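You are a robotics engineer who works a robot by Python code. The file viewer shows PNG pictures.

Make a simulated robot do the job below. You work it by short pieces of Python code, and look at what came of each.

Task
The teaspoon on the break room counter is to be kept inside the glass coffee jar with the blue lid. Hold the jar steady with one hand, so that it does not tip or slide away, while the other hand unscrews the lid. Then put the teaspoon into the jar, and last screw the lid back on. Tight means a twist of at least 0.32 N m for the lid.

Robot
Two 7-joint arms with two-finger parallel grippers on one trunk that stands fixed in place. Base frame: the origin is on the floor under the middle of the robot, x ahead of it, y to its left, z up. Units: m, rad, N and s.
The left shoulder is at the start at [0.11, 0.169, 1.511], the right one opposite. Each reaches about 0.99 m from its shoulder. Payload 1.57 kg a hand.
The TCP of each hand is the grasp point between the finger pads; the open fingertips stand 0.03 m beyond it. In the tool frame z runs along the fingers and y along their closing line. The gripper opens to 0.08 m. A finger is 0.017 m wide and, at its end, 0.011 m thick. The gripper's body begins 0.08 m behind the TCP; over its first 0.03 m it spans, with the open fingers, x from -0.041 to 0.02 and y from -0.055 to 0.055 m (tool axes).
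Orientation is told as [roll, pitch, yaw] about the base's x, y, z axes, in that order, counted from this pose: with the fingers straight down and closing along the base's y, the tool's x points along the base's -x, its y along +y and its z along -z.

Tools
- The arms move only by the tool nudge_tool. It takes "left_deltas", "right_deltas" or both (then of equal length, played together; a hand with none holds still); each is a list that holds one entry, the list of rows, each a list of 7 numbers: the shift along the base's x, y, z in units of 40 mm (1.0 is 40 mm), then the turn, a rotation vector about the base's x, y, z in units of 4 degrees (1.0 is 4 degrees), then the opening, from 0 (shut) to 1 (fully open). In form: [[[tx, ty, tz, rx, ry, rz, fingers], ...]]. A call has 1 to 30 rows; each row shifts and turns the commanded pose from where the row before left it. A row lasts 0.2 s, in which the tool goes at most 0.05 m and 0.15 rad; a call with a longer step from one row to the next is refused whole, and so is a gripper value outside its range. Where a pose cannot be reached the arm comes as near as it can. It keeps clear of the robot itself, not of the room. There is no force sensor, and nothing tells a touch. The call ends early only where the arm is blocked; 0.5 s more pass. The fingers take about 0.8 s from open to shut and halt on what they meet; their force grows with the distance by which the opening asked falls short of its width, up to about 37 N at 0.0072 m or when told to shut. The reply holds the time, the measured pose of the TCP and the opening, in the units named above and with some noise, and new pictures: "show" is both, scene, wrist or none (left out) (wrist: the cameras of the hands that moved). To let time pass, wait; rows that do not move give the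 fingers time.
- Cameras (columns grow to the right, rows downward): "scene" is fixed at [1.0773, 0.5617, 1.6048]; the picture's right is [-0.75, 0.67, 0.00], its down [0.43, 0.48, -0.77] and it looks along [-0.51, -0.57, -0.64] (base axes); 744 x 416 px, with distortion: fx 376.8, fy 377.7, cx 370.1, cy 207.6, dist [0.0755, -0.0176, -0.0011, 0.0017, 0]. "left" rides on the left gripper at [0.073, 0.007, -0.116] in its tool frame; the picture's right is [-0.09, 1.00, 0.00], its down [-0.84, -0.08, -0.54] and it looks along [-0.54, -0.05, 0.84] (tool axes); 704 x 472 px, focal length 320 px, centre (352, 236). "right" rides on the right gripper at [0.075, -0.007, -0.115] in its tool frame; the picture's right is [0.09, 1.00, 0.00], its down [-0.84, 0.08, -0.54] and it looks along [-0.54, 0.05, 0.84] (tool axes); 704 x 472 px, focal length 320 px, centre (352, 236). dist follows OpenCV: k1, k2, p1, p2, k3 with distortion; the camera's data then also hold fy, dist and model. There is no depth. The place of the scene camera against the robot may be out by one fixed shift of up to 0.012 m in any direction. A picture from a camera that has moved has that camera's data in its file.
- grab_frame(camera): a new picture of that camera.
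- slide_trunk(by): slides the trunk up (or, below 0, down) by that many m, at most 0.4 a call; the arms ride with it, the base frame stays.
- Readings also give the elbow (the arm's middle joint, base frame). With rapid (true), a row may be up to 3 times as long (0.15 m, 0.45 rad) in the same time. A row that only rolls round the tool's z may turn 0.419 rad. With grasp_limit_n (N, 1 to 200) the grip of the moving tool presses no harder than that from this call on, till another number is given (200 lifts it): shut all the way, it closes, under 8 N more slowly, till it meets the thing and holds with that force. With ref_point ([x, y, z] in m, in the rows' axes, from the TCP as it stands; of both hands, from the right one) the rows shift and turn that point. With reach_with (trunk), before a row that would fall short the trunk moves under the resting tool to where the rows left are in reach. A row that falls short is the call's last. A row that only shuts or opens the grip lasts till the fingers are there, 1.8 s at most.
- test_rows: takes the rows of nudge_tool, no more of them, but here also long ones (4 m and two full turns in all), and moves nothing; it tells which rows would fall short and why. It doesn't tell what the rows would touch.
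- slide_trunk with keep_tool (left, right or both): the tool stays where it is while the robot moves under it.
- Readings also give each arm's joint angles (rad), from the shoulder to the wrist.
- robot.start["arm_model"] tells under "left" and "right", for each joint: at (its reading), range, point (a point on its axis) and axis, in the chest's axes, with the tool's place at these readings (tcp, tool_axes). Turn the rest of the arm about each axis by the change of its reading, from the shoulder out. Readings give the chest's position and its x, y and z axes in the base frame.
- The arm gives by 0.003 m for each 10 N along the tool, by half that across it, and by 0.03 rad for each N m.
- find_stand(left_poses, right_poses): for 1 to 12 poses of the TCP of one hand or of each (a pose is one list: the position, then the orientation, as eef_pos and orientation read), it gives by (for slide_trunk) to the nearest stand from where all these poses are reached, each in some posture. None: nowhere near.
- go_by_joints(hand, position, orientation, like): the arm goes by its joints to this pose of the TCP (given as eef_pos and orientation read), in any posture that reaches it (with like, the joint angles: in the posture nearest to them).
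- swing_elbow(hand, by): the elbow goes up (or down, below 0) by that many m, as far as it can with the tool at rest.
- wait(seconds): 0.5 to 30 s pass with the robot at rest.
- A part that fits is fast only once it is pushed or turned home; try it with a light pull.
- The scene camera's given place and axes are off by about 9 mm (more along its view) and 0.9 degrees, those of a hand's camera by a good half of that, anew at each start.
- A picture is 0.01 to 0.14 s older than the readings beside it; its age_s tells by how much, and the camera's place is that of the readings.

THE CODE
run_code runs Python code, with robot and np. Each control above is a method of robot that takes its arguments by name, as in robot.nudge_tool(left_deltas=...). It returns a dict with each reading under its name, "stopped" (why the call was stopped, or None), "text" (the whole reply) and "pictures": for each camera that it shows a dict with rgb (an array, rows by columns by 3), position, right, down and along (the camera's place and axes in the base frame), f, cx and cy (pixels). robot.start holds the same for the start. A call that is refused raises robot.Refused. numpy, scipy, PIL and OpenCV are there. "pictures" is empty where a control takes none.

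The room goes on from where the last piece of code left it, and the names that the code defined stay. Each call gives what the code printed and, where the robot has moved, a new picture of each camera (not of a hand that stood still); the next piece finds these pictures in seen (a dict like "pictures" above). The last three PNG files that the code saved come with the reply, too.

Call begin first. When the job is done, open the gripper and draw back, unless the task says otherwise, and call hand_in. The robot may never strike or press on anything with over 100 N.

Request:
begin()

```text
The code runs in /workdir/runs/start0.
time: 0.0
left_eef_pos: [0.6804, 0.2124, 1.2653]
left_orientation: [0.0, 0.002, 0.0]
left_opening: 0.0802
left_joint angles: [0.686, 0.642, -0.379, 0.066, 0.279, -0.693, 0.18]
left_elbow: [0.4884, 0.2479, 1.4815]
right_eef_pos: [0.6522, -0.2865, 1.2555]
right_orientation: [0.002, -0.001, 0.0]
right_opening: 0.0801
right_joint angles: [0.972, 0.641, -0.469, 0.08, 0.326, -0.693, 0.101]
right_elbow: [0.4556, -0.3062, 1.4763]
trunk travel left (down, up): [-0.825, 0.065]
chest position: [0.0044, 0.0001, 1.4252]
chest axes: [[1.0, 0.0, -0.0034], [0.0, 1.0, 0.0002], [0.0034, -0.0002, 1.0]]
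at 0 s; pictures: scene, right, left
```

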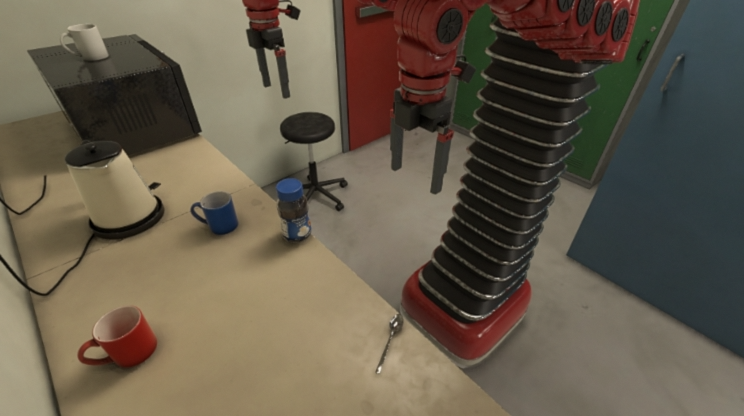

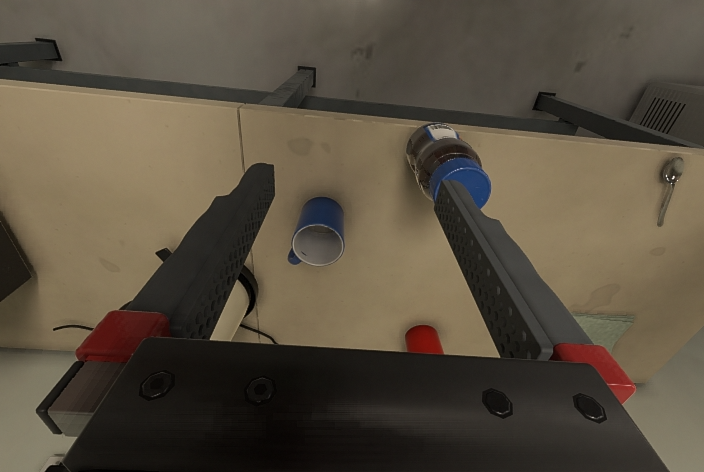

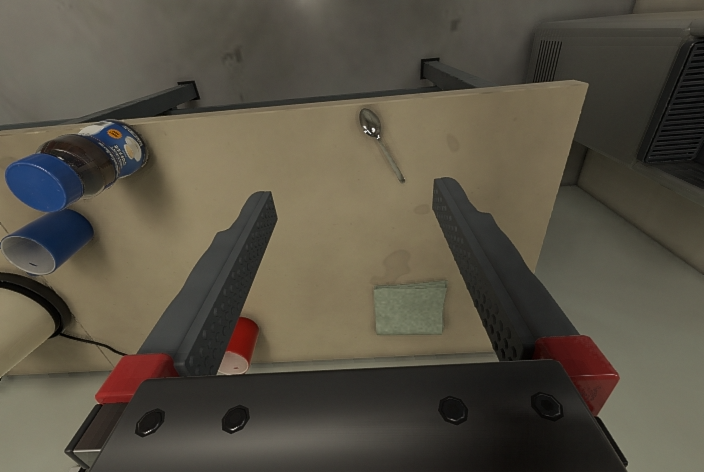

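```python
import json, time
from PIL import Image
import cv2
s=robot.start
print(s.keys())
for k,v in s.items():
    if k not in('pictures',): print(k, v)
for c,p in s['pictures'].items():
    print(c,{k:(v if k!='rgb' else v.shape) for k,v in p.items()})
def crop(p,x0,y0,x1,y1,sc,name):
    im=Image.fromarray(p['rgb'] if isinstance(p,dict) else p).crop((x0,y0,x1,y1)); im=im.resize((int((x1-x0)*sc),int((y1-y0)*sc)),Image.BICUBIC); im.save(name)
P0=s['pictures']
crop(P0['scene'],240,160,440,400,4,'a.png')
crop(P0['right'],380,100,520,230,6,'b.png')
crop(P0['left'],0,90,170,230,6,'c.png')
```

```text
dict_keys(['stopped', 'text', 'time', 'left_eef_pos', 'left_orientation', 'left_opening', 'left_joint angles', 'left_elbow', 'right_eef_pos', 'right_orientation', 'right_opening', 'right_joint angles', 'right_elbow', 'trunk travel left (down, up)', 'chest position', 'chest axes', 'pictures', 'arm_model'])
stopped None
text time: 0.0
left_eef_pos: [0.6804, 0.2124, 1.2653]
left_orientation: [0.0, 0.002, 0.0]
left_opening: 0.0802
left_joint angles: [0.686, 0.642, -0.379, 0.066, 0.279, -0.693, 0.18]
left_elbow: [0.4884, 0.2479, 1.4815]
right_eef_pos: [0.6522, -0.2865, 1.2555]
right_orientation: [0.002, -0.001, 0.0]
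right_opening: 0.0801
right_joint angles: [0.972, 0.641, -0.469, 0.08, 0.326, -0.693, 0.101]
right_elbow: [0.4556, -0.3062, 1.4763]
trunk travel left (down, up): [-0.825, 0.065]
chest position: [0.0044, 0.0001, 1.4252]
chest axes: [[1.0, 0.0, -0.0034], [0.0, 1.0, 0.0002], [0.0034, -0.0002, 1.0]]
time 0.0
left_eef_pos [0.6804, 0.2124, 1.2653]
left_orientation [0.0, 0.002, 0.0]
left_opening 0.0802
left_joint angles [0.686, 0.642, -0.379, 0.066, 0.279, -0.693, 0.18]
left_elbow [0.4884, 0.2479, 1.4815]
right_eef_pos [0.6522, -0.2865, 1.2555]
right_orientation [0.002, -0.001, 0.0]
right_opening 0.0801
right_joint angles [0.972, 0.641, -0.469, 0.08, 0.326, -0.693, 0.101]
right_elbow [0.4556, -0.3062, 1.4763]
trunk travel left (down, up) [-0.825, 0.065]
chest position [0.0044, 0.0001, 1.4252]
chest axes [[1.0, 0.0, -0.0034], [0.0, 1.0, 0.0002], [0.0034, -0.0002, 1.0]]
arm_model {'left': {'at': [0.68679, 0.64246, -0.37943, 0.06632, 0.27908, -0.69342, 0.17925], 'range': [[-2.46091, 2.46091], [-0.41888, 0.64577], [-0.62832, 0.62832], [-0.29671, 0.64577], [-2.86234, 2.86234], [-0.68068, 0.68068], [-3.00197, 3.00197]], 'point': [[0.1048, 0.1697, 0.0859], [0.1747, 0.2266, -0.0612], [0.2686, 0.2761, -0.0222], [0.4821, 0.2479, 0.0578], [0.5314, 0.239, 0.0861], [0.6703, 0.2138, 0.0587], [0.6707, 0.2138, -0.0013]], 'axis': [[-0.0034, 0.0002, 1.0], [1.9021, -2.3199, 0.007], [-0.5459, -0.4419, 1.8726], [-0.1518, -3.8801, -0.9599], [-0.8563, 0.1554, -0.4926], [-0.5352, -2.9519, -0.0006], [-0.0056, 0.0008, 1.0]], 'slides': [False, False, False, False, False, False, False], 'tcp': [0.6715, 0.2136, -0.1563], 'tool_axes': [[-1.0, 0.0001, -0.0056], [0.0001, 1.0, -0.0008], [0.0056, -0.0008, -1.0]]}, 'right': {'at': [0.97128, 0.64106, -0.47019, 0.07959, 0.32603, -0.69237, 0.10175], 'range': [[-2.46091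, 2.46091], [-0.41888, 0.64577], [-0.62832, 0.62832], [-0.29671, 0.64577], [-2.86234, 2.86234], [-0.68068, 0.68068], [-3.00197, 3.00197]], 'point': [[0.1048, -0.169, 0.086], [0.1559, -0.2431, -0.0614], [0.235, -0.3128, -0.0235], [0.4524, -0.3052, 0.0493], [0.5023, -0.3001, 0.0775], [0.6428, -0.2858, 0.0499], [0.6432, -0.2857, -0.0101]], 'axis': [[0.0034, -0.0002, -1.0], [-2.4769, -1.6926, -0.0081], [0.396, -0.5705, -1.8755], [-0.2401, -3.8338, 1.1156], [0.8671, 0.0884, 0.4903], [0.3046, -2.9845, -0.0007], [0.0061, 0.0009, -1.0]], 'slides': [False, False, False, False, False, False, False], 'tcp': [0.6441, -0.2856, -0.1651], 'tool_axes': [[-1.0, 0.0, -0.0061], [0.0, 1.0, 0.0009], [0.0061, 0.0009, -1.0]]}}
scene {'position': array([1.0773, 0.5617, 1.6048]), 'right': array([-0.7458,  0.6661,  0.    ]), 'down': array([ 0.4288,  0.4801, -0.7652]), 'along': array([-0.5097, -0.5707, -0.6438]), 'f': 376.8, 'cx': 370.1, 'cy': 207.6, 'fy': 377.7, 'dist': array([ 0.0755, -0.0176, -0.0011,  0.0017,  0.    ]), 'model': 'radial', 'age_s': 0.086, 'rgb': (416, 744, 3)}
right {'position': array([ 0.5776, -0.2936,  1.3702]), 'right': array([-0.0911,  0.9959,  0.001 ]), 'down': array([0.8371, 0.0761, 0.5417]), 'along': array([ 0.5394,  0.0501, -0.8406]), 'f': 320.4, 'cx': 352.0, 'cy': 236.0, 'age_s': 0.02, 'rgb': (472, 704, 3)}
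left {'position': array([0.6062, 0.2193, 1.3799]), 'right': array([9.250e-02, 9.957e-01, 1.000e-04]), 'down': array([ 0.8372, -0.0779,  0.5413]), 'along': array([ 0.539 , -0.05  , -0.8408]), 'f': 320.4, 'cx': 352.0, 'cy': 236.0, 'age_s': 0.015, 'rgb': (472, 704, 3)}
at 0 s; pictures: a.png, b.png, c.png
```

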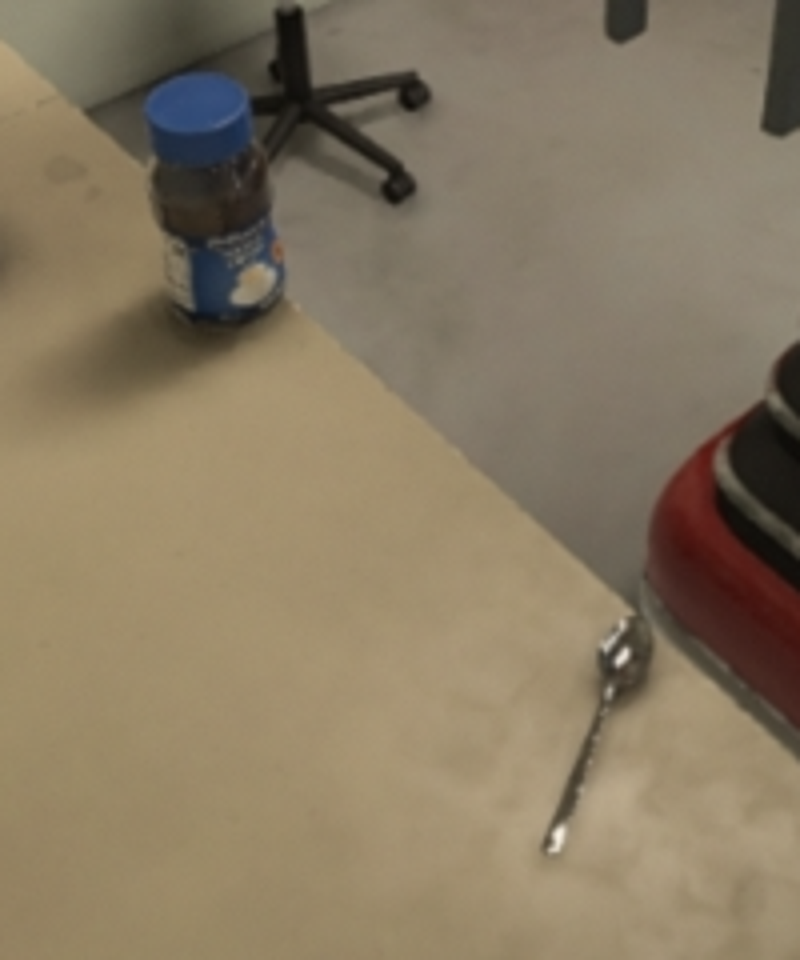

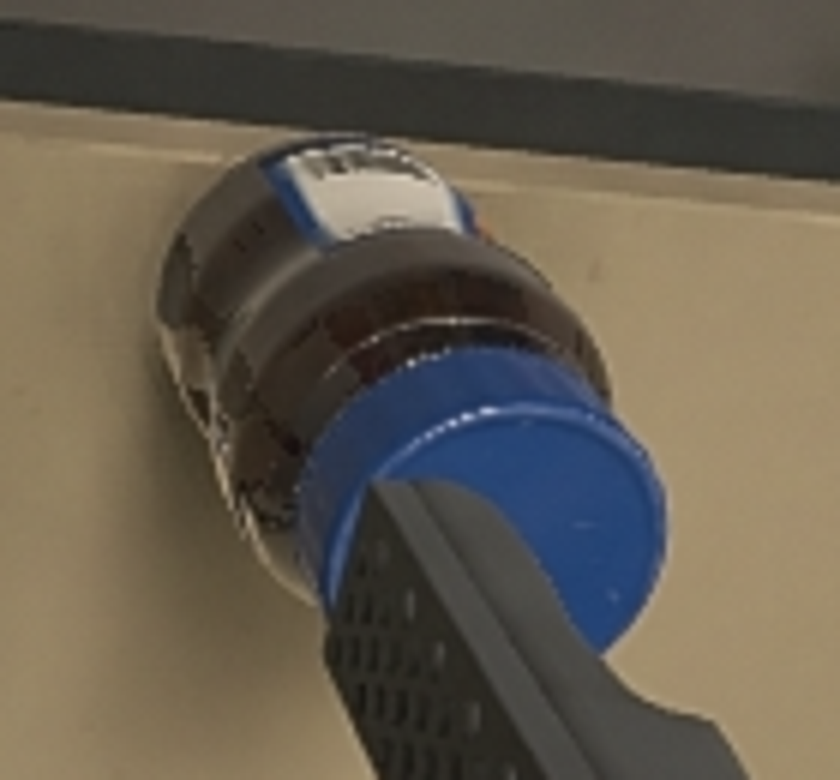

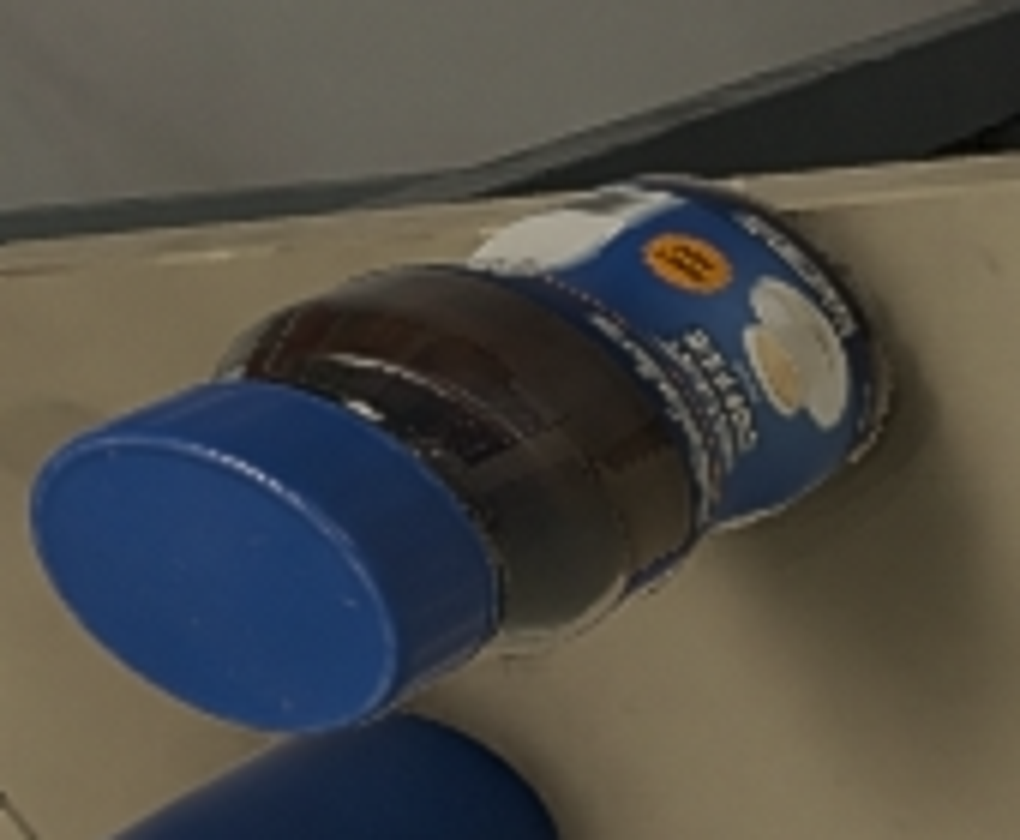

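```python
from scipy.spatial.transform import Rotation as Rot
from scipy.optimize import least_squares
np.set_printoptions(precision=4,suppress=True,linewidth=150)
def ray(p,u,v):
    if 'dist' in p and p['dist'] is not None:
        K=np.array([[p['f'],0,p['cx']],[0,p.get('fy',p['f']),p['cy']],[0,0,1]])
        x,y=cv2.undistortPoints(np.array([[[u,v]]],float),K,np.array(p['dist']))[0,0]
    else:
        x=(u-p['cx'])/p['f'];y=(v-p['cy'])/p['f']
    d=np.array(p['right'])*x+np.array(p['down'])*y+np.array(p['along'])
    return np.array(p['position']),d/np.linalg.norm(d)
def proj(p,X):
    X=np.atleast_2d(X)-p['position']
    c=np.stack([X@p['right'],X@p['down'],X@p['along']],1)
    if 'dist' in p and p['dist'] is not None:
        K=np.array([[p['f'],0,p['cx']],[0,p.get('fy',p['f']),p['cy']],[0,0,1]])
        return cv2.projectPoints(c,np.zeros(3),np.zeros(3),K,np.array(p['dist']))[0][:,0]
    return np.stack([p['cx']+p['f']*c[:,0]/c[:,2],p['cy']+p['f']*c[:,1]/c[:,2]],1)
def tri(obs):
    A=np.zeros((3,3));b=np.zeros(3);rs=[]
    for p,u,v in obs:
        o,d=ray(p,u,v);M=np.eye(3)-np.outer(d,d);A+=M;b+=M@o;rs.append((o,M))
    X=np.linalg.solve(A,b)
    return X,[round(float(np.linalg.norm(M@(X-o))),4) for o,M in rs]
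def onz(p,u,v,z):
    o,d=ray(p,u,v);return o+d*(z-o[2])/d[2]
S,Rr,L=P0['scene'],P0['right'],P0['left']
print('lid',tri([(S,240+198/4,160+103/4),(Rr,380+497/6,100+545/6),(L,213/6,90+587/6)]))
print('spoon handle end',tri([(S,378,373),(Rr,660,225),(L,403,182)]))
print('spoon bowl tip',tri([(S,398,314),(Rr,678,158),(L,364,109)]))
print('mug blue',tri([(S,216,200),(Rr,318,245),(L,28,255)]))
```

```text
lid (array([ 0.7209, -0.1519,  1.0357]), [0.0075, 0.0017, 0.0076])
spoon handle end (array([0.8255, 0.2919, 0.8708]), [0.0076, 0.0015, 0.0085])
spoon bowl tip (array([0.7025, 0.2317, 0.8806]), [0.0031, 0.0028, 0.005])
mug blue (array([ 0.8573, -0.318 ,  0.9635]), [0.008, 0.0027, 0.0056])
at 0 s; pictures: none, as the robot has not moved
```

```python
R0=np.diag([-1.,1,-1])
def o2R(o): return Rot.from_euler('xyz',o).as_matrix()@R0
def R2o(R): return Rot.from_matrix(R@R0).as_euler('xyz')
def Rz(d): return Rot.from_euler('z',d,degrees=True).as_matrix()
def Ry(d): return Rot.from_euler('y',d,degrees=True).as_matrix()
def Rx(d): return Rot.from_euler('x',d,degrees=True).as_matrix()
def Rdown(yaw): return Rz(yaw)@R0
def Rside(az,tilt=0,camup=True):
    # tool z heading az (deg), tilted down by tilt
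    a=np.radians(az);t=np.radians(tilt)
    z=np.array([np.cos(a)*np.cos(t),np.sin(a)*np.cos(t),-np.sin(t)])
    x=np.array([np.cos(a)*np.sin(t),np.sin(a)*np.sin(t),np.cos(t)])
    if not camup: x=-x
    return np.stack([x,np.cross(z,x),z],1)
def pose(p,R): return [float(x) for x in p]+[float(x) for x in R2o(R)]
import warnings; warnings.filterwarnings('ignore')
J=np.array([0.72,-0.152])
for az in (0,20,40,60,80):
  for tilt in (0,15):
    r=robot.find_stand(right_poses=[pose([*J,0.94],Rside(az,tilt))],left_poses=[pose([*J,1.03],Rdown(0)),pose([*J,1.12],Rdown(0)),pose([0.79,0.27,0.89],Rdown(20))])
    print(az,tilt,r['text'][:200])
```

```text
0 0 by: None
0 15 by: None
20 0 by: None
20 15 by: None
40 0 by: None
40 15 by: None
60 0 by: None
60 15 by: None
80 0 by: None
80 15 by: None
at 0 s; pictures: scene
```

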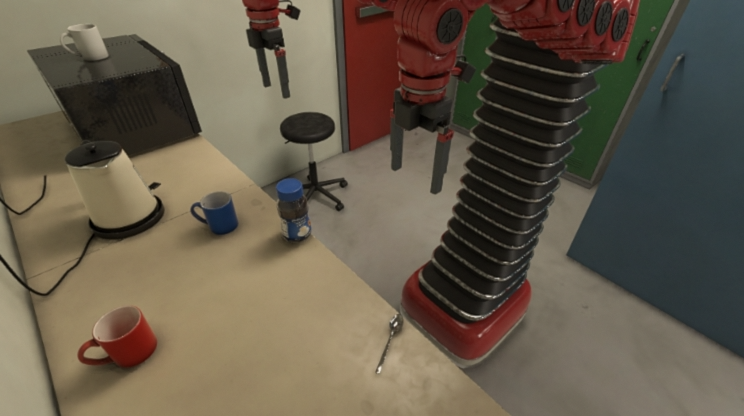

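```python
AM=robot.start['arm_model']
def fk(hand,q,chest=None,axes=None,allpts=False):
    m=AM[hand];R=np.eye(3);t=np.zeros(3);pts=[]
    for i in range(7):
        a=np.array(m['axis'][i]);p=np.array(m['point'][i])
        pts.append(R@p+t)
        Ri=Rot.from_rotvec(a*(q[i]-m['at'][i])).as_matrix()
        t=R@(p-Ri@p)+t;R=R@Ri
    P=R@np.array(m['tcp'])+t;T=R@np.array(m['tool_axes']).T
    if chest is not None:
        A=np.array(axes).T if axes is not None else np.eye(3)
        P=A@P+chest;T=A@T;pts=[A@x+chest for x in pts]
    return (P,T,pts) if allpts else (P,T)
print(fk('left',s['left_joint angles'],np.array(s['chest position']),s['chest axes']))
for nm,kw in [('lid',dict(left_poses=[pose([*J,1.03],Rdown(0))])),('lid hi',dict(left_poses=[pose([*J,1.12],Rdown(0))])),('spoon',dict(left_poses=[pose([0.79,0.27,0.89],Rdown(20))])),
  ('rlid',dict(right_poses=[pose([*J,1.03],Rdown(0))])),('rlid hi',dict(right_poses=[pose([*J,1.12],Rdown(0))]))]:
    print(nm,robot.find_stand(**kw)['text'])
for az in (0,30,60,90):
  for tilt in (0,20):
    print('R',az,tilt,robot.find_stand(right_poses=[pose([*J,0.94],Rside(az,tilt))])['text'],'| L',robot.find_stand(left_poses=[pose([*J,0.94],Rside(-az,tilt))])['text'])
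```

```text
(array([0.6754, 0.2135, 1.266 ]), array([[-1.    , -0.001 ,  0.0013],
       [-0.001 ,  1.    , -0.0018],
       [-0.0013, -0.0018, -1.    ]]))
lid by: None
lid hi by: None
spoon by: None
rlid by: -0.2
rlid hi by: -0.1
R 0 0 by: -0.1 | L by: -0.3
R 0 20 by: -0.1 | L by: -0.2
R 30 0 by: -0.2 | L by: -0.2
R 30 20 by: -0.1 | L by: -0.2
R 60 0 by: -0.3 | L by: -0.3
R 60 20 by: -0.2 | L by: -0.2
R 90 0 by: None | L by: -0.5
R 90 20 by: None | L by: -0.4
at 0 s; pictures: scene
```

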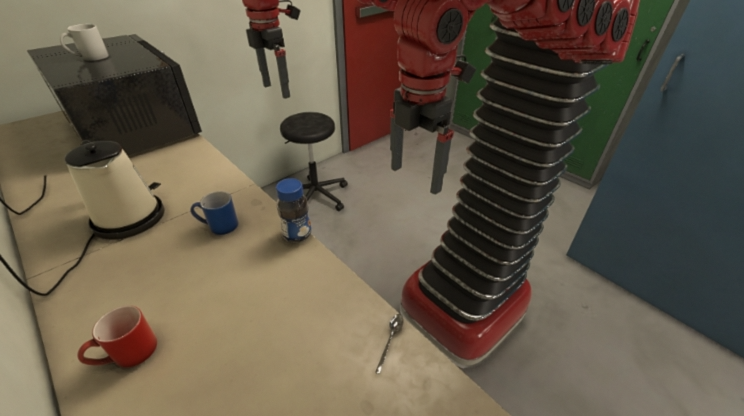

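```python
CH0=np.array(s['chest position'])
def ik(hand,p,R,chest,q0=None,n=6,seed=0,margin=0.0):
    m=AM[hand];rg=np.array(m['range']);rng=np.random.default_rng(seed);out=[]
    lo=rg[:,0]+margin;hi=rg[:,1]-margin
    def f(q):
        P,T=fk(hand,q,chest)
        return np.r_[(P-p),0.2*Rot.from_matrix(T@R.T).as_rotvec()]
    for i in range(n):
        q=np.clip(q0,lo+1e-4,hi-1e-4) if (i==0 and q0 is not None) else rng.uniform(lo,hi)
        r=least_squares(f,q,bounds=(lo,hi),max_nfev=60)
        out.append((np.linalg.norm(r.fun),r.x))
        if out[-1][0]<1e-4: break
    out.sort(key=lambda x:x[0]);return out[0]
A=np.array([0.7025,0.2317,0.878]);B=np.array([0.8255,0.2919,0.878])
u=(B-A)/np.linalg.norm(B-A);azs=np.degrees(np.arctan2(u[1],u[0]));print(azs,np.linalg.norm(B-A))
for back in (0.015,0.03,0.05,0.08):
  g=B-u*back
  for tilt in (100,90,80,70,60):
    R=Rside(azs,tilt,camup=False)
    tcp=g-R[:,2]*0.022
    print(back,tilt,tcp,robot.find_stand(left_poses=[pose(tcp,R)])['text'],robot.find_stand(left_poses=[pose(tcp,Rside(azs,tilt,True))])['text'])
```

```text
26.078553963956224 0.13694173943688606
0.015 100 [0.8155 0.287  0.8997] by: None by: None
0.015 90 [0.812  0.2853 0.9   ] by: None by: None
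0.015 80 [0.8086 0.2836 0.8997] by: None by: None
0.015 70 [0.8053 0.282  0.8987] by: None by: None
0.015 60 [0.8021 0.2805 0.8971] by: -0.3 by: -0.3
0.03 100 [0.802  0.2804 0.8997] by: None by: None
0.03 90 [0.7986 0.2787 0.9   ] by: None by: None
0.03 80 [0.7951 0.277  0.8997] by: None by: None
0.03 70 [0.7918 0.2754 0.8987] by: -0.3 by: -0.3
0.03 60 [0.7887 0.2739 0.8971] by: -0.3 by: -0.3
0.05 100 [0.784  0.2716 0.8997] by: None by: None
0.05 90 [0.7806 0.2699 0.9   ] by: None by: None
0.05 80 [0.7772 0.2682 0.8997] by: None by: None
0.05 70 [0.7738 0.2666 0.8987] by: -0.3 by: -0.3
0.05 60 [0.7707 0.2651 0.8971] by: -0.2 by: -0.2
0.08 100 [0.7571 0.2584 0.8997] by: None by: None
0.08 90 [0.7536 0.2567 0.9   ] by: None by: None
0.08 80 [0.7502 0.2551 0.8997] by: -0.3 by: -0.3
0.08 70 [0.7469 0.2534 0.8987] by: -0.2 by: -0.2
0.08 60 [0.7438 0.2519 0.8971] by: -0.2 by: -0.2
at 0 s; pictures: scene
```

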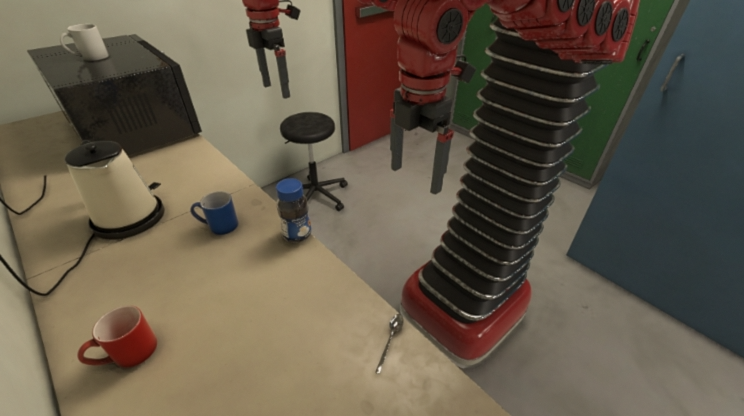

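```python
ST={'r':robot.start}
CMD={}
def meas(h,r=None):
    r=r or ST['r'];return np.array(r[h+'_eef_pos']),o2R(r[h+'_orientation'])
def sync(h):
    p,R=meas(h);CMD[h]=[p,R,CMD[h][2] if h in CMD else 1.0]
sync('left');sync('right')
def show(r=None):
    r=r or ST['r']
    for h in('left','right'):
        print(h,np.array(r[h+'_eef_pos']),'ori',np.degrees(r[h+'_orientation']).round(2),'open',r[h+'_opening'],'q',r[h+'_joint angles'])
    print('t',r['time'],'chest',r['chest position'],'stopped',r['stopped'])
def rows_to(h,p=None,R=None,g=None,step=0.025,rstep=6,n=None,start=None):
    p0,Rc,g0=start or CMD[h]
    p=p0 if p is None else np.array(p,float);R=Rc if R is None else R;g=g0 if g is None else g
    d=p-p0;rv=Rot.from_matrix(R@Rc.T).as_rotvec(degrees=True)
    n=n or max(1,int(np.ceil(max(np.linalg.norm(d)/step,np.linalg.norm(rv)/rstep)-1e-9)))
    return [[*map(float,d/n/0.04),*map(float,rv/n/4),float(g)] for i in range(n)]
def apply_rows(h,rows):
    p,R,g=CMD[h]
    for w in rows:
        p=p+np.array(w[:3])*0.04;R=Rot.from_rotvec(np.array(w[3:6])*4,degrees=True).as_matrix()@R;g=w[6]
    CMD[h]=[p,R,g]
def run_rows(h,rows,**kw):
    for i in range(0,len(rows),30):
        ch=rows[i:i+30]
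        r=robot.nudge_tool(**{h+'_deltas':[ch]},**kw);ST['r']=r
        if r['stopped']:
            print('STOPPED',r['stopped']);print(r['text']);apply_rows(h,ch);sync(h);return r
        apply_rows(h,ch)
    return r
def err(h):
    p,R=meas(h);return (p-CMD[h][0])*1000,Rot.from_matrix(R@CMD[h][1].T).as_rotvec(degrees=True)
def move(h,p=None,R=None,g=None,step=0.025,rstep=6,n=None,quiet=False,**kw):
    r=run_rows(h,rows_to(h,p,R,g,step,rstep,n),**kw)
    if not quiet:
        e=err(h);print(h,'at',meas(h)[0],'err mm',e[0].round(1),'deg',e[1].round(2),'open',r[h+'_opening'],'q',r[h+'_joint angles'])
    return r
def test(h,p=None,R=None,g=None,**kw):
    r=robot.test_rows(**{h+'_deltas':[rows_to(h,p,R,g,**kw)[:30]]});print(r['text']);return r
def grab(c):
    r=robot.grab_frame(camera=c);return r['pictures'][c]
r=robot.slide_trunk(by=-0.1);ST['r']=r;show();sync('left');sync('right')
test('right',[0.70,-0.152,1.13],Rdown(0))
```

```text
left [0.6799 0.2123 1.1661] ori [0.   0.11 0.  ] open 0.0802 q [0.684, 0.642, -0.379, 0.066, 0.278, -0.693, 0.178]
right [ 0.6525 -0.2846  1.1559] ori [0.11 0.06 0.  ] open 0.0801 q [0.97, 0.641, -0.469, 0.08, 0.323, -0.693, 0.103]
t 1.9 chest [0.0045, -0.0008, 1.3267] stopped None
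every row is in reach
at 2 s; pictures: scene, right, left
```

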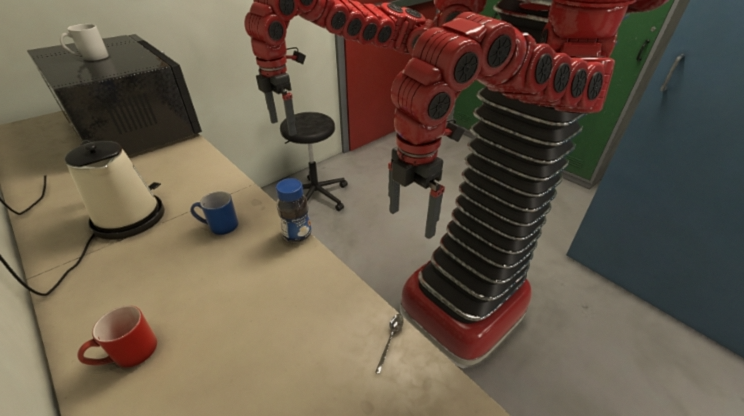

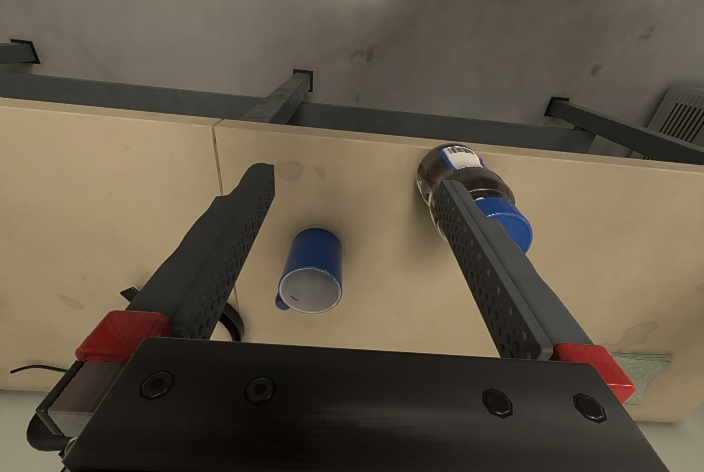

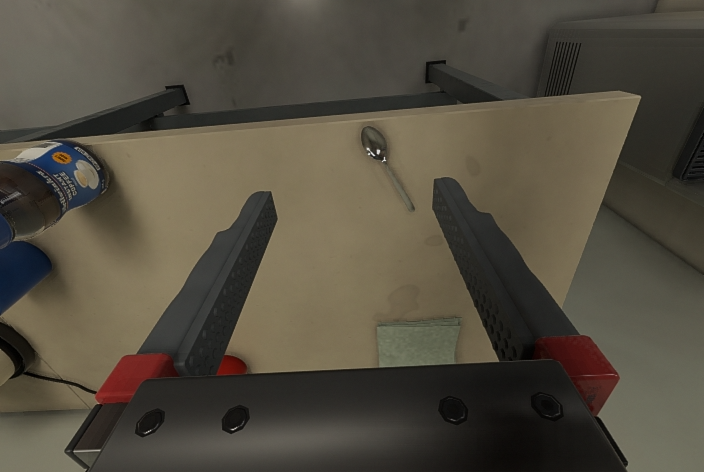

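```python
OBS={'left':[],'right':[]}
def snap(h,n=1):
    r=robot.wait(seconds=0.5)
    r=robot.grab_frame(camera=h);p=dict(r['pictures'][h])
    if h+'_eef_pos' in r: ST['r']=r
    p['tcp'],p['R']=meas(h);OBS[h].append(p);return p
for h in('left','right'):
    p=dict(P0[h]);p['tcp'],p['R']=meas(h,robot.start);OBS[h].append(p)
    snap(h)
move('right',[0.715,-0.152,1.13],Rdown(0))
p=snap('right')
print(ST['r'].keys())
print(p['R'].T@(p['position']-p['tcp']),p['R'].T@p['along'],p['R'].T@p['right'])
```

```text
right at [ 0.7139 -0.1534  1.1296] err mm [-1.1 -1.4 -0.4] deg [ 0.    0.06 -0.11] open 0.0801 q [0.318, 0.641, -0.225, 0.002, 0.157, -0.632, 0.161]
dict_keys(['stopped', 'text', 'time', 'left_eef_pos', 'left_orientation', 'left_opening', 'left_joint angles', 'left_elbow', 'right_eef_pos', 'right_orientation', 'right_opening', 'right_joint angles', 'right_elbow', "right joints allow a turn about the tool's z of", 'trunk travel left (down, up)', 'chest position', 'chest axes', 'pictures'])
[ 0.0752 -0.0087 -0.1147] [-0.5371  0.0528  0.8419] [ 0.0945  0.9955 -0.0022]
at 6 s; pictures: scene, right
```

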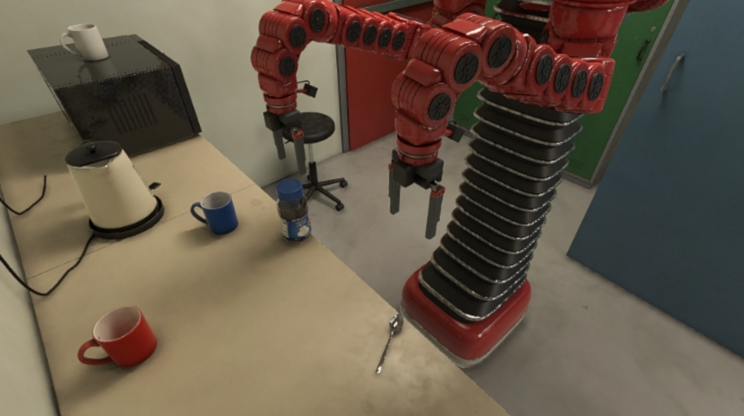

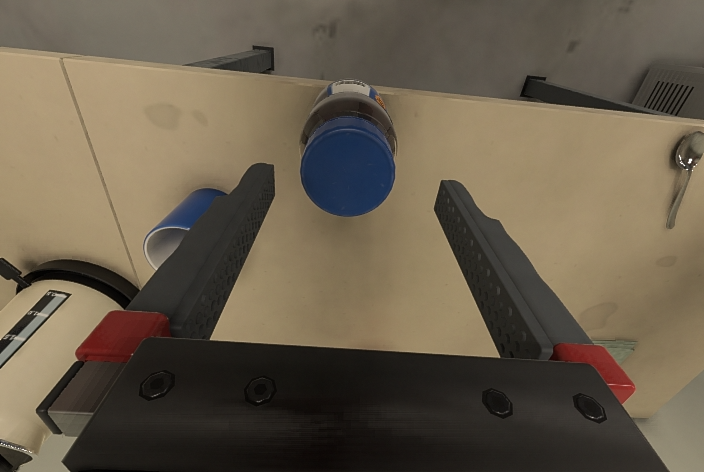

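```python
print(ST['r']['text'])
for i in range(4):
    r=robot.grab_frame(camera='right');p=r['pictures']['right'];print(r.get('right_eef_pos'),r.get('right_orientation'),p['position'],p['along'],p['right'])
print(r['text'])
for i in range(4):
    r=robot.wait(seconds=0.5);print(r['right_eef_pos'],r['right_orientation'],r['right_joint angles'],r['chest position'],r['chest axes'])
```

```text
time: 5.6
left_eef_pos: [0.6798, 0.2139, 1.1637]
left_orientation: [0.0, 0.002, 0.0]
left_opening: 0.0802
left_joint angles: [0.688, 0.641, -0.38, 0.066, 0.278, -0.693, 0.18]
left_elbow: [0.4877, 0.2475, 1.3839]
right_eef_pos: [0.7139, -0.1534, 1.1296]
right_orientation: [0.0, 0.001, -0.002]
right_opening: 0.0801
right_joint angles: [0.318, 0.641, -0.225, 0.002, 0.157, -0.632, 0.161]
right_elbow: [0.517, -0.1877, 1.3754]
right joints allow a turn about the tool's z of: [2.793, -3.142]
trunk travel left (down, up): [-0.725, 0.165]
chest position: [0.005, -0.0004, 1.3267]
chest axes: [[1.0, 0.0001, -0.0035], [-0.0001, 1.0, -0.0001], [0.0035, 0.0001, 1.0]]
None None [ 0.6388 -0.1619  1.2444] [ 0.5364  0.0517 -0.8424] [-0.0925  0.9957  0.0023]
None None [ 0.6388 -0.1619  1.2444] [ 0.5364  0.0517 -0.8424] [-0.0925  0.9957  0.0023]
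None None [ 0.6388 -0.1619  1.2444] [ 0.5364  0.0517 -0.8424] [-0.0925  0.9957  0.0023]
None None [ 0.6388 -0.1619  1.2444] [ 0.5364  0.0517 -0.8424] [-0.0925  0.9957  0.0023]
taken
[0.7139, -0.1529, 1.1295] [0.0, 0.003, 0.0] [0.316, 0.641, -0.225, 0.002, 0.159, -0.632, 0.161] [0.0049, -0.0005, 1.3274] [[1.0, 0.0, -0.0037], [0.0, 1.0, -0.0002], [0.0037, 0.0002, 1.0]]
[0.7139, -0.1529, 1.1295] [0.0, 0.003, 0.0] [0.316, 0.641, -0.225, 0.002, 0.159, -0.632, 0.161] [0.0049, -0.0005, 1.3274] [[1.0, 0.0, -0.0037], [0.0, 1.0, -0.0002], [0.0037, 0.0002, 1.0]]
[0.714, -0.1529, 1.1295] [0.0, 0.001, 0.0] [0.316, 0.641, -0.225, 0.002, 0.159, -0.632, 0.161] [0.0049, -0.0005, 1.3274] [[1.0, 0.0, -0.0037], [0.0, 1.0, -0.0002], [0.0037, 0.0002, 1.0]]
[0.714, -0.1529, 1.1295] [0.0, 0.001, 0.0] [0.316, 0.641, -0.225, 0.002, 0.159, -0.632, 0.161] [0.0049, -0.0005, 1.3274] [[1.0, 0.0, -0.0037], [0.0, 1.0, -0.0002], [0.0037, 0.0002, 1.0]]
at 8 s; pictures: scene
```

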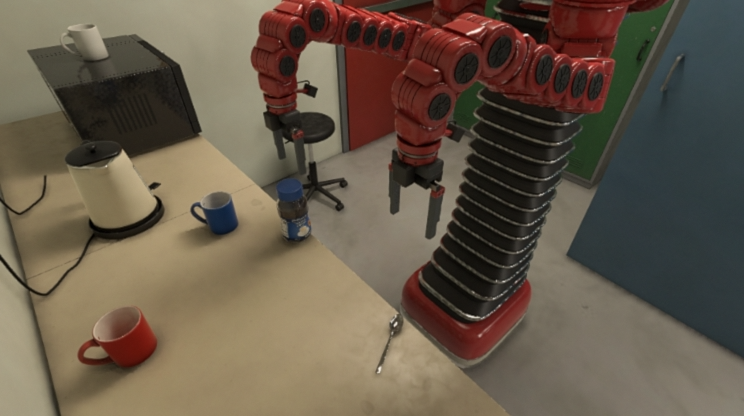

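```python
def snap(h):
    r=robot.wait(seconds=0.5);ST['r']=r
    p=dict(robot.grab_frame(camera=h)['pictures'][h])
    p['tcp'],p['R']=meas(h);OBS[h].append(p);return p
def mosaic(ps,name,cols=2,sc=1):
    ims=[p['rgb'] if isinstance(p,dict) else p for p in ps]
    H,W=max(i.shape[0] for i in ims),max(i.shape[1] for i in ims);rows=(len(ims)+cols-1)//cols
    M=np.zeros((rows*H,cols*W,3),np.uint8)
    for i,im in enumerate(ims): M[i//cols*H:i//cols*H+im.shape[0],i%cols*W:i%cols*W+im.shape[1]]=im
    im=Image.fromarray(M)
    if sc!=1: im=im.resize((int(im.width*sc),int(im.height*sc)),Image.BICUBIC)
    im.save(name)
ps=[]
for yaw in (80,160,80,0,-75,-150):
    move('right',R=Rdown(yaw),rstep=12)
    if (yaw,len(ps)) not in((80,2),(0,2)): ps.append(snap('right'))
mosaic(ps,'a.png')
for p in OBS['right']: print(p['R'].T@(p['position']-p['tcp']),p['R'].T@p['along'],p['R'].T@p['right'])
```

```text
right at [ 0.7135 -0.1521  1.1312] err mm [-1.5 -0.1  1.2] deg [0.07 0.05 0.21] open 0.0801 q [0.321, 0.618, -0.225, 0.038, 0.136, -0.658, -1.232]
right at [ 0.7124 -0.1547  1.1319] err mm [-2.6 -2.7  1.9] deg [-0.02  0.44 -0.03] open 0.0801 q [0.316, 0.62, -0.222, 0.037, 0.134, -0.66, -2.628]
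right at [ 0.7132 -0.1546  1.13  ] err mm [-1.8 -2.6  0. ] deg [ 0.19  0.08 -0.07] open 0.0801 q [0.318, 0.632, -0.222, 0.019, 0.148, -0.646, -1.234]
right at [ 0.7135 -0.1533  1.1307] err mm [-1.5 -1.3  0.7] deg [-0.    0.11  0.06] open 0.0801 q [0.312, 0.637, -0.222, 0.007, 0.152, -0.635, 0.157]
right at [ 0.713  -0.153   1.1309] err mm [-2.  -1.   0.9] deg [0.08 0.38 0.23] open 0.0801 q [0.284, 0.606, -0.202, 0.056, 0.106, -0.674, 1.461]
right at [ 0.7147 -0.1538  1.1319] err mm [-0.3 -1.8  1.9] deg [ 0.07  0.11 -0.  ] open 0.0801 q [0.304, 0.628, -0.215, 0.023, 0.14, -0.649, 2.775]
[ 0.0745 -0.0069 -0.1148] [-0.5386  0.0484  0.8412] [0.0911 0.9959 0.0009]
[ 0.0755 -0.0076 -0.114 ] [-0.5391  0.0505  0.8407] [ 0.0928  0.9956 -0.0004]
[ 0.0752 -0.0087 -0.1147] [-0.5371  0.0528  0.8419] [ 0.0945  0.9955 -0.0022]
[ 0.0756 -0.008  -0.1132] [-0.5401  0.0492  0.8402] [0.0912 0.9958 0.0003]
[ 0.0757 -0.0069 -0.1135] [-0.5375  0.0509  0.8417] [0.0953 0.9955 0.0007]
[ 0.0748 -0.0068 -0.1119] [-0.5412  0.051   0.8393] [ 0.0917  0.9958 -0.0015]
[ 0.0736 -0.0075 -0.113 ] [-0.5423  0.0493  0.8388] [0.0917 0.9958 0.0007]
at 24 s; pictures: scene, right, a.png
```

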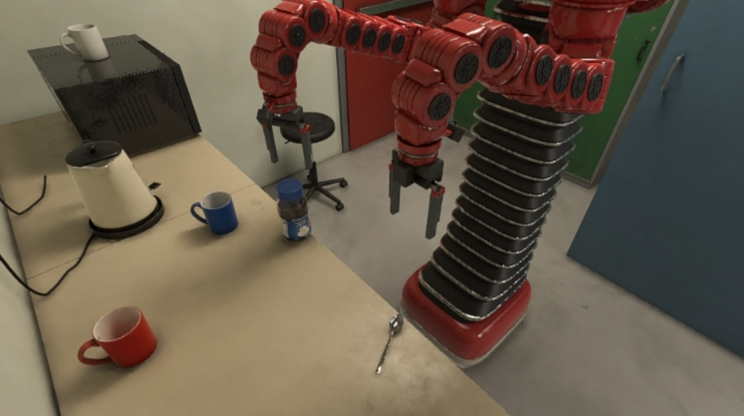

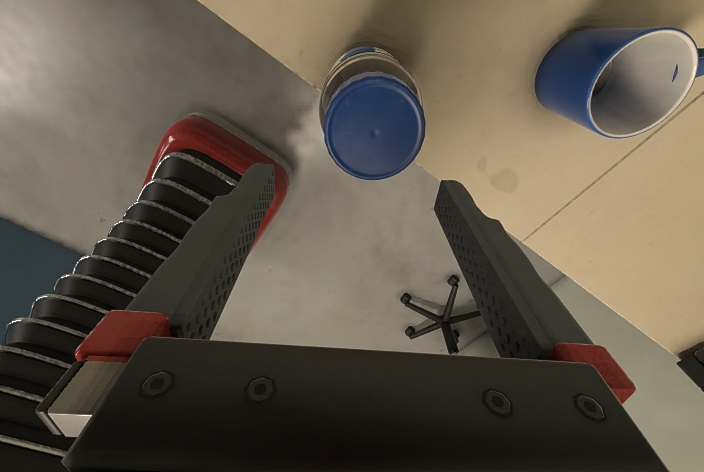

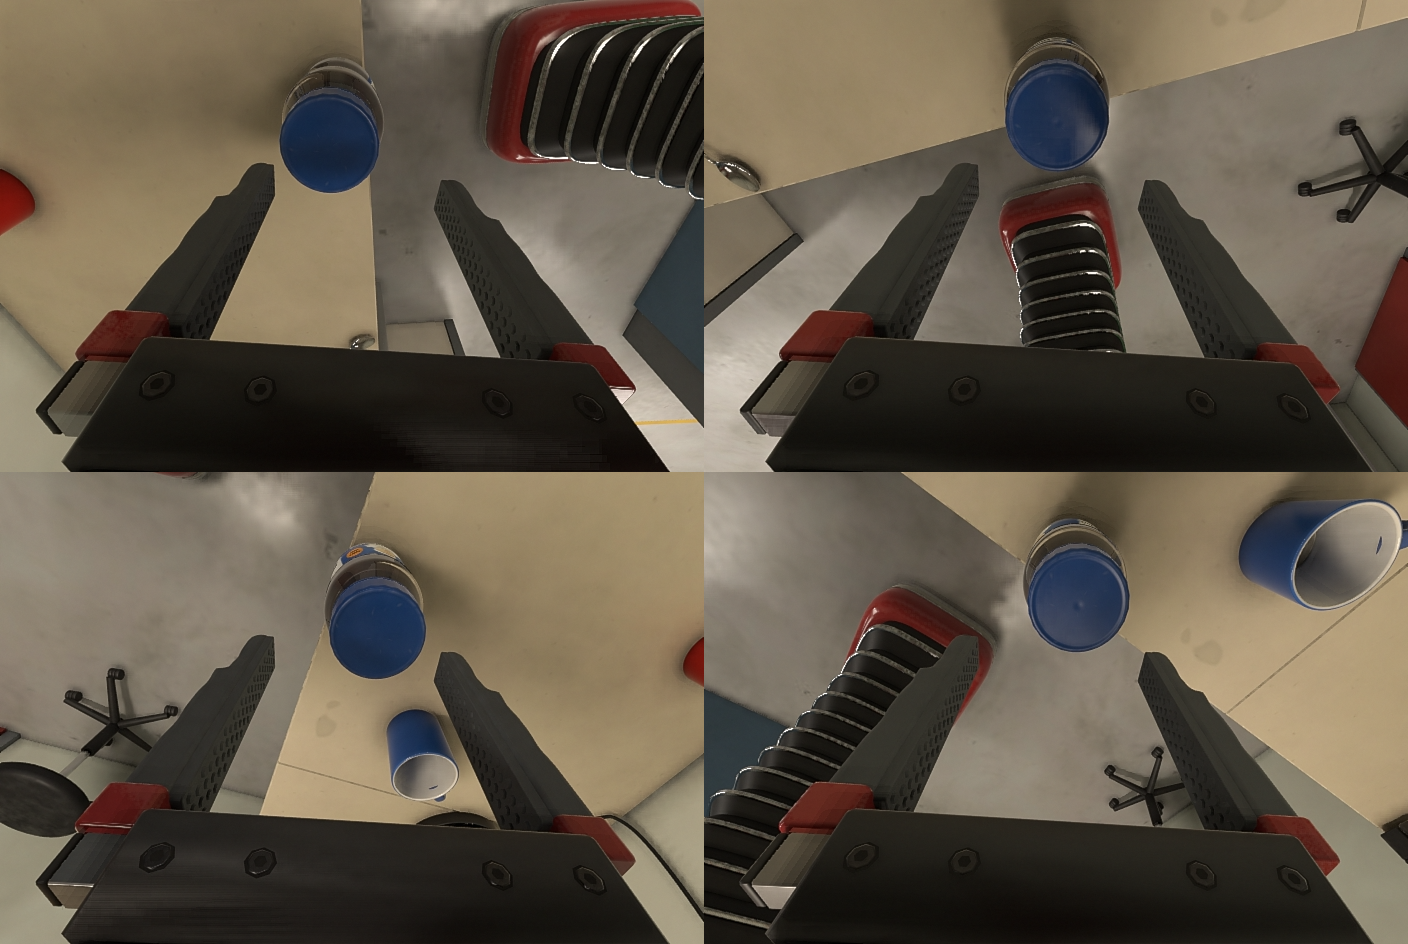

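```python
from scipy import ndimage as ndi
from scipy.spatial import ConvexHull
def mount_avg(h):
    ts=[p['R'].T@(p['position']-p['tcp']) for p in OBS[h]]
    Rs=Rot.from_matrix([p['R'].T@np.stack([p['right'],p['down'],p['along']],1) for p in OBS[h]]).mean()
    return np.mean(ts,0),Rs.as_matrix()
MNT={h:mount_avg(h) for h in OBS}
CAL={'left':np.zeros(6),'right':np.zeros(6)}
def cam(p,h,c=None):
    c=CAL[h] if c is None else c
    t,M=MNT[h]
    Rc=np.stack([p['right'],p['down'],p['along']],1)
    Rc=Rot.from_matrix([Rc,p['R']@M]).mean().as_matrix()
    pos=(p['position']+p['tcp']+p['R']@t)/2
    pos=pos+p['R']@c[:3];Rc=Rc@Rot.from_rotvec(c[3:]).as_matrix()
    return dict(position=pos,right=Rc[:,0],down=Rc[:,1],along=Rc[:,2],f=p['f'],cx=p['cx'],cy=p['cy'],rgb=p['rgb'])
def blueness(rgb):
    a=rgb.astype(float);return (a[...,2]-a[...,0])/(a.sum(2)+30)
def lid_contour(p,seed):
    b=p['rgb'][...,2].astype(float)-p['rgb'][...,0]
    m=ndi.binary_opening(b>18,iterations=2);lab,n=ndi.label(m);m=ndi.binary_fill_holes(lab==lab[int(seed[1]),int(seed[0])])
    cs,_=cv2.findContours(m.astype(np.uint8),cv2.RETR_EXTERNAL,cv2.CHAIN_APPROX_NONE);c=max(cs,key=len)[:,0].astype(float)
    cen=c.mean(0);out=[];g=p['rgb'].astype(float)
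    for q in c[::3]:
        d=(q-cen)/np.linalg.norm(q-cen);ts=np.arange(-4,4.01,0.25);xy=q+ts[:,None]*d
        v=ndi.map_coordinates(b,[xy[:,1],xy[:,0]],order=1);th=(v[:4].mean()+v[-4:].mean())/2
        k=np.where((v[:-1]>=th)&(v[1:]<th))[0]
        if len(k): k=k[0];out.append(q+d*(ts[k]+0.25*(v[k]-th)/(v[k]-v[k+1])))
    return np.array(out)+0.5
TH=np.linspace(0,2*np.pi,120,endpoint=False)
def circ(x,y,z,r): return np.stack([x+r*np.cos(TH),y+r*np.sin(TH),np.full_like(TH,z)],1)
def sil_res(c,pts,x,y,z,r,hh):
    uv=proj(c,np.r_[circ(x,y,z,r),circ(x,y,z-hh,r)]);E=ConvexHull(uv).equations
    return (pts@E[:,:2].T+E[:,2]).max(1)
LO=[]
for p in OBS['right'][2:]:
    sd=proj(p,[0.727,-0.153,1.035])[0];LO.append((p,lid_contour(p,sd)))
def f(v): return np.concatenate([sil_res(cam(p,'right'),c,*v) for p,c in LO])
r=least_squares(f,[0.727,-0.153,1.035,0.03,0.02],loss='soft_l1',x_scale=0.001);print(r.x,np.std(r.fun))
def draw(p,curves,pts=None,box=None,sc=4):
    x0,y0,x1,y1=box or (0,0,p['rgb'].shape[1],p['rgb'].shape[0])
    im=np.array(Image.fromarray(p['rgb']).crop((x0,y0,x1,y1)).resize((int((x1-x0)*sc),int((y1-y0)*sc)),Image.BICUBIC))
    for cv in curves:
        for q in (proj(p,cv)-[x0,y0])*sc:
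            if np.all(np.abs(q)<1e4): cv2.circle(im,(int(q[0]),int(q[1])),1,(0,255,0),-1)
    if pts is not None:
        for q in (pts-[x0,y0])*sc: cv2.circle(im,(int(q[0]),int(q[1])),1,(255,0,0),-1)
    return im
x,y,z,rr,hh=r.x
mosaic([draw(cam(p,'right'),[circ(x,y,z,rr),circ(x,y,z-hh,rr)],c,(270,40,440,230),3) for p,c in LO],'a.png',3)
```

```text
[ 0.7316 -0.157   1.0156  0.0348  0.0295] 3.022005903248805
at 24 s; pictures: a.png
```

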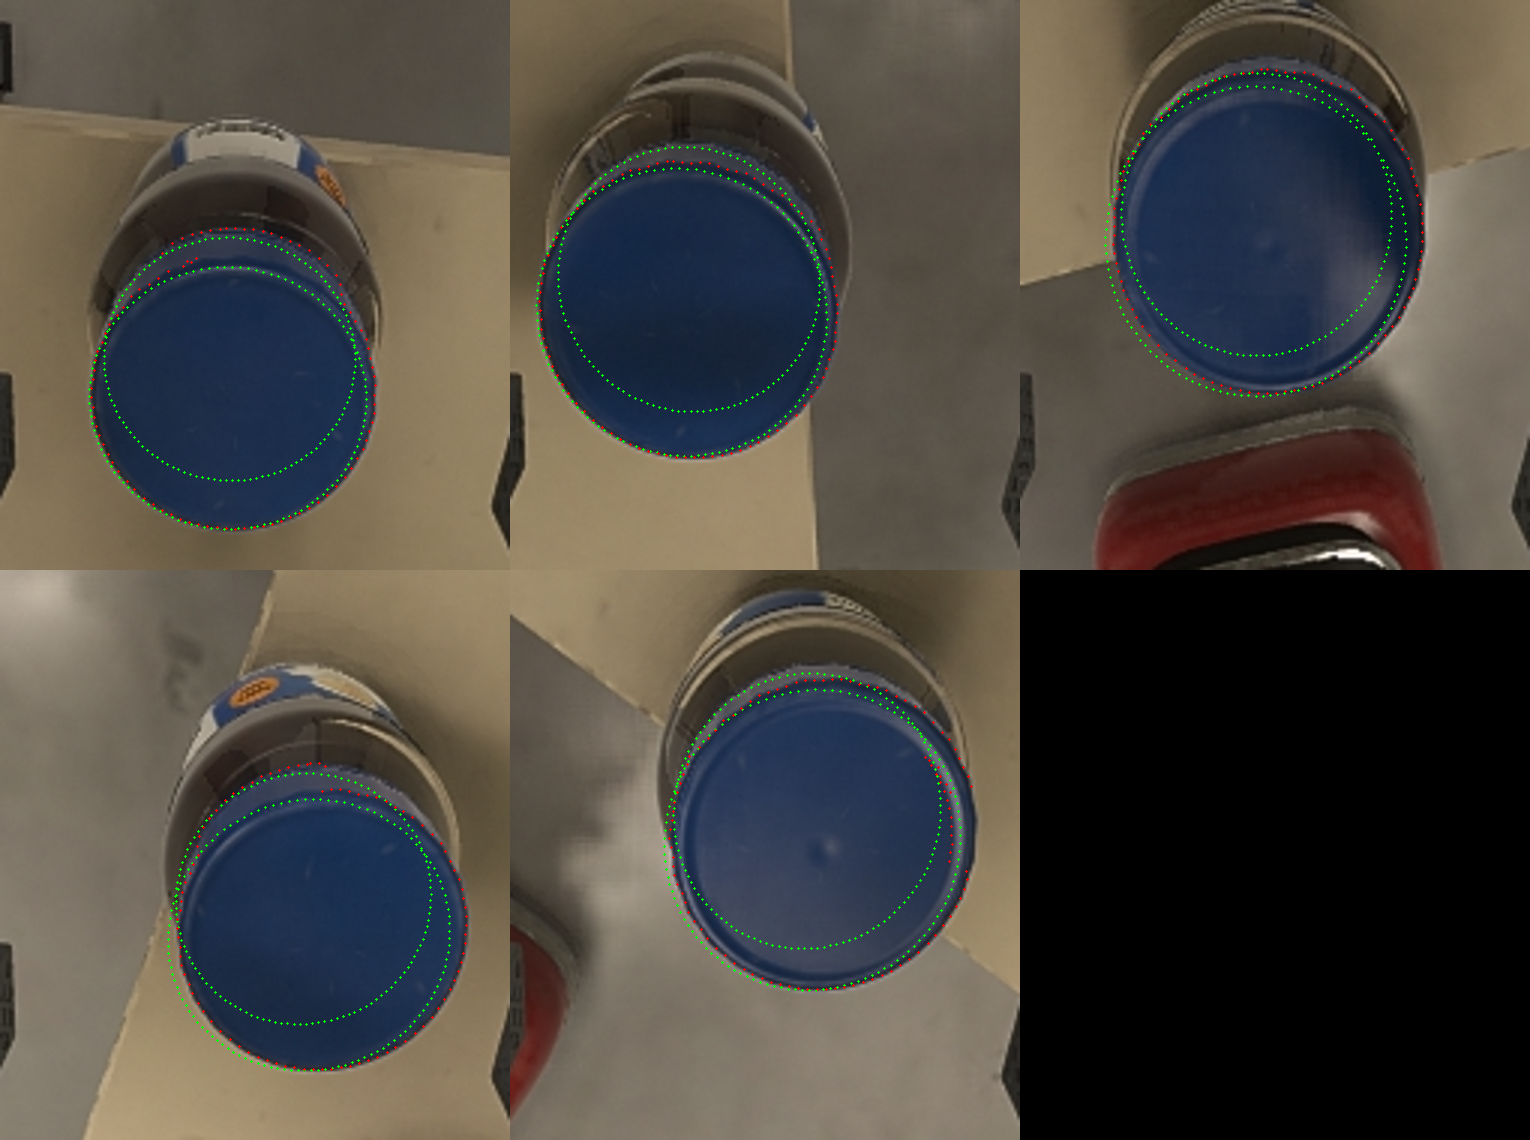

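```python
ps=[]
for yaw,p in ((-150,[0.728,-0.156,1.085]),(-60,[0.728,-0.156,1.085]),(30,[0.728,-0.156,1.085]),(120,[0.728,-0.156,1.085]),(90,[0.68,-0.156,1.15]),(0,[0.68,-0.156,1.17])):
    move('right',p,Rdown(yaw),rstep=7)
    ps.append(snap('right'))
mosaic(ps,'a.png',2)
```

```text
right at [ 0.7283 -0.1582  1.0866] err mm [ 0.3 -2.2  1.6] deg [ 0.11  0.26 -0.  ] open 0.0801 q [0.166, 0.604, -0.122, 0.009, 0.061, -0.614, 2.705]
right at [ 0.7286 -0.1573  1.0867] err mm [ 0.6 -1.3  1.7] deg [-0.16  0.17 -0.1 ] open 0.0801 q [0.161, 0.602, -0.12, 0.01, 0.054, -0.614, 1.14]
right at [ 0.7282 -0.1577  1.087 ] err mm [ 0.2 -1.7  2. ] deg [ 0.17  0.16 -0.09] open 0.0801 q [0.192, 0.597, -0.141, 0.019, 0.065, -0.62, -0.424]
right at [ 0.7273 -0.1564  1.0856] err mm [-0.7 -0.4  0.6] deg [ 0.02  0.08 -0.02] open 0.0801 q [0.199, 0.6, -0.147, 0.016, 0.068, -0.616, -1.988]
right at [ 0.6783 -0.1572  1.1523] err mm [-1.7 -1.2  2.3] deg [0.11 0.11 0.01] open 0.0801 q [0.637, 0.625, -0.412, 0.082, 0.26, -0.696, -1.274]
right at [ 0.678  -0.1578  1.1685] err mm [-2.  -1.8 -1.5] deg [0.17 0.06 0.23] open 0.0801 q [0.586, 0.654, -0.375, 0.065, 0.307, -0.7, 0.279]
at 45 s; pictures: scene, right, a.png
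```

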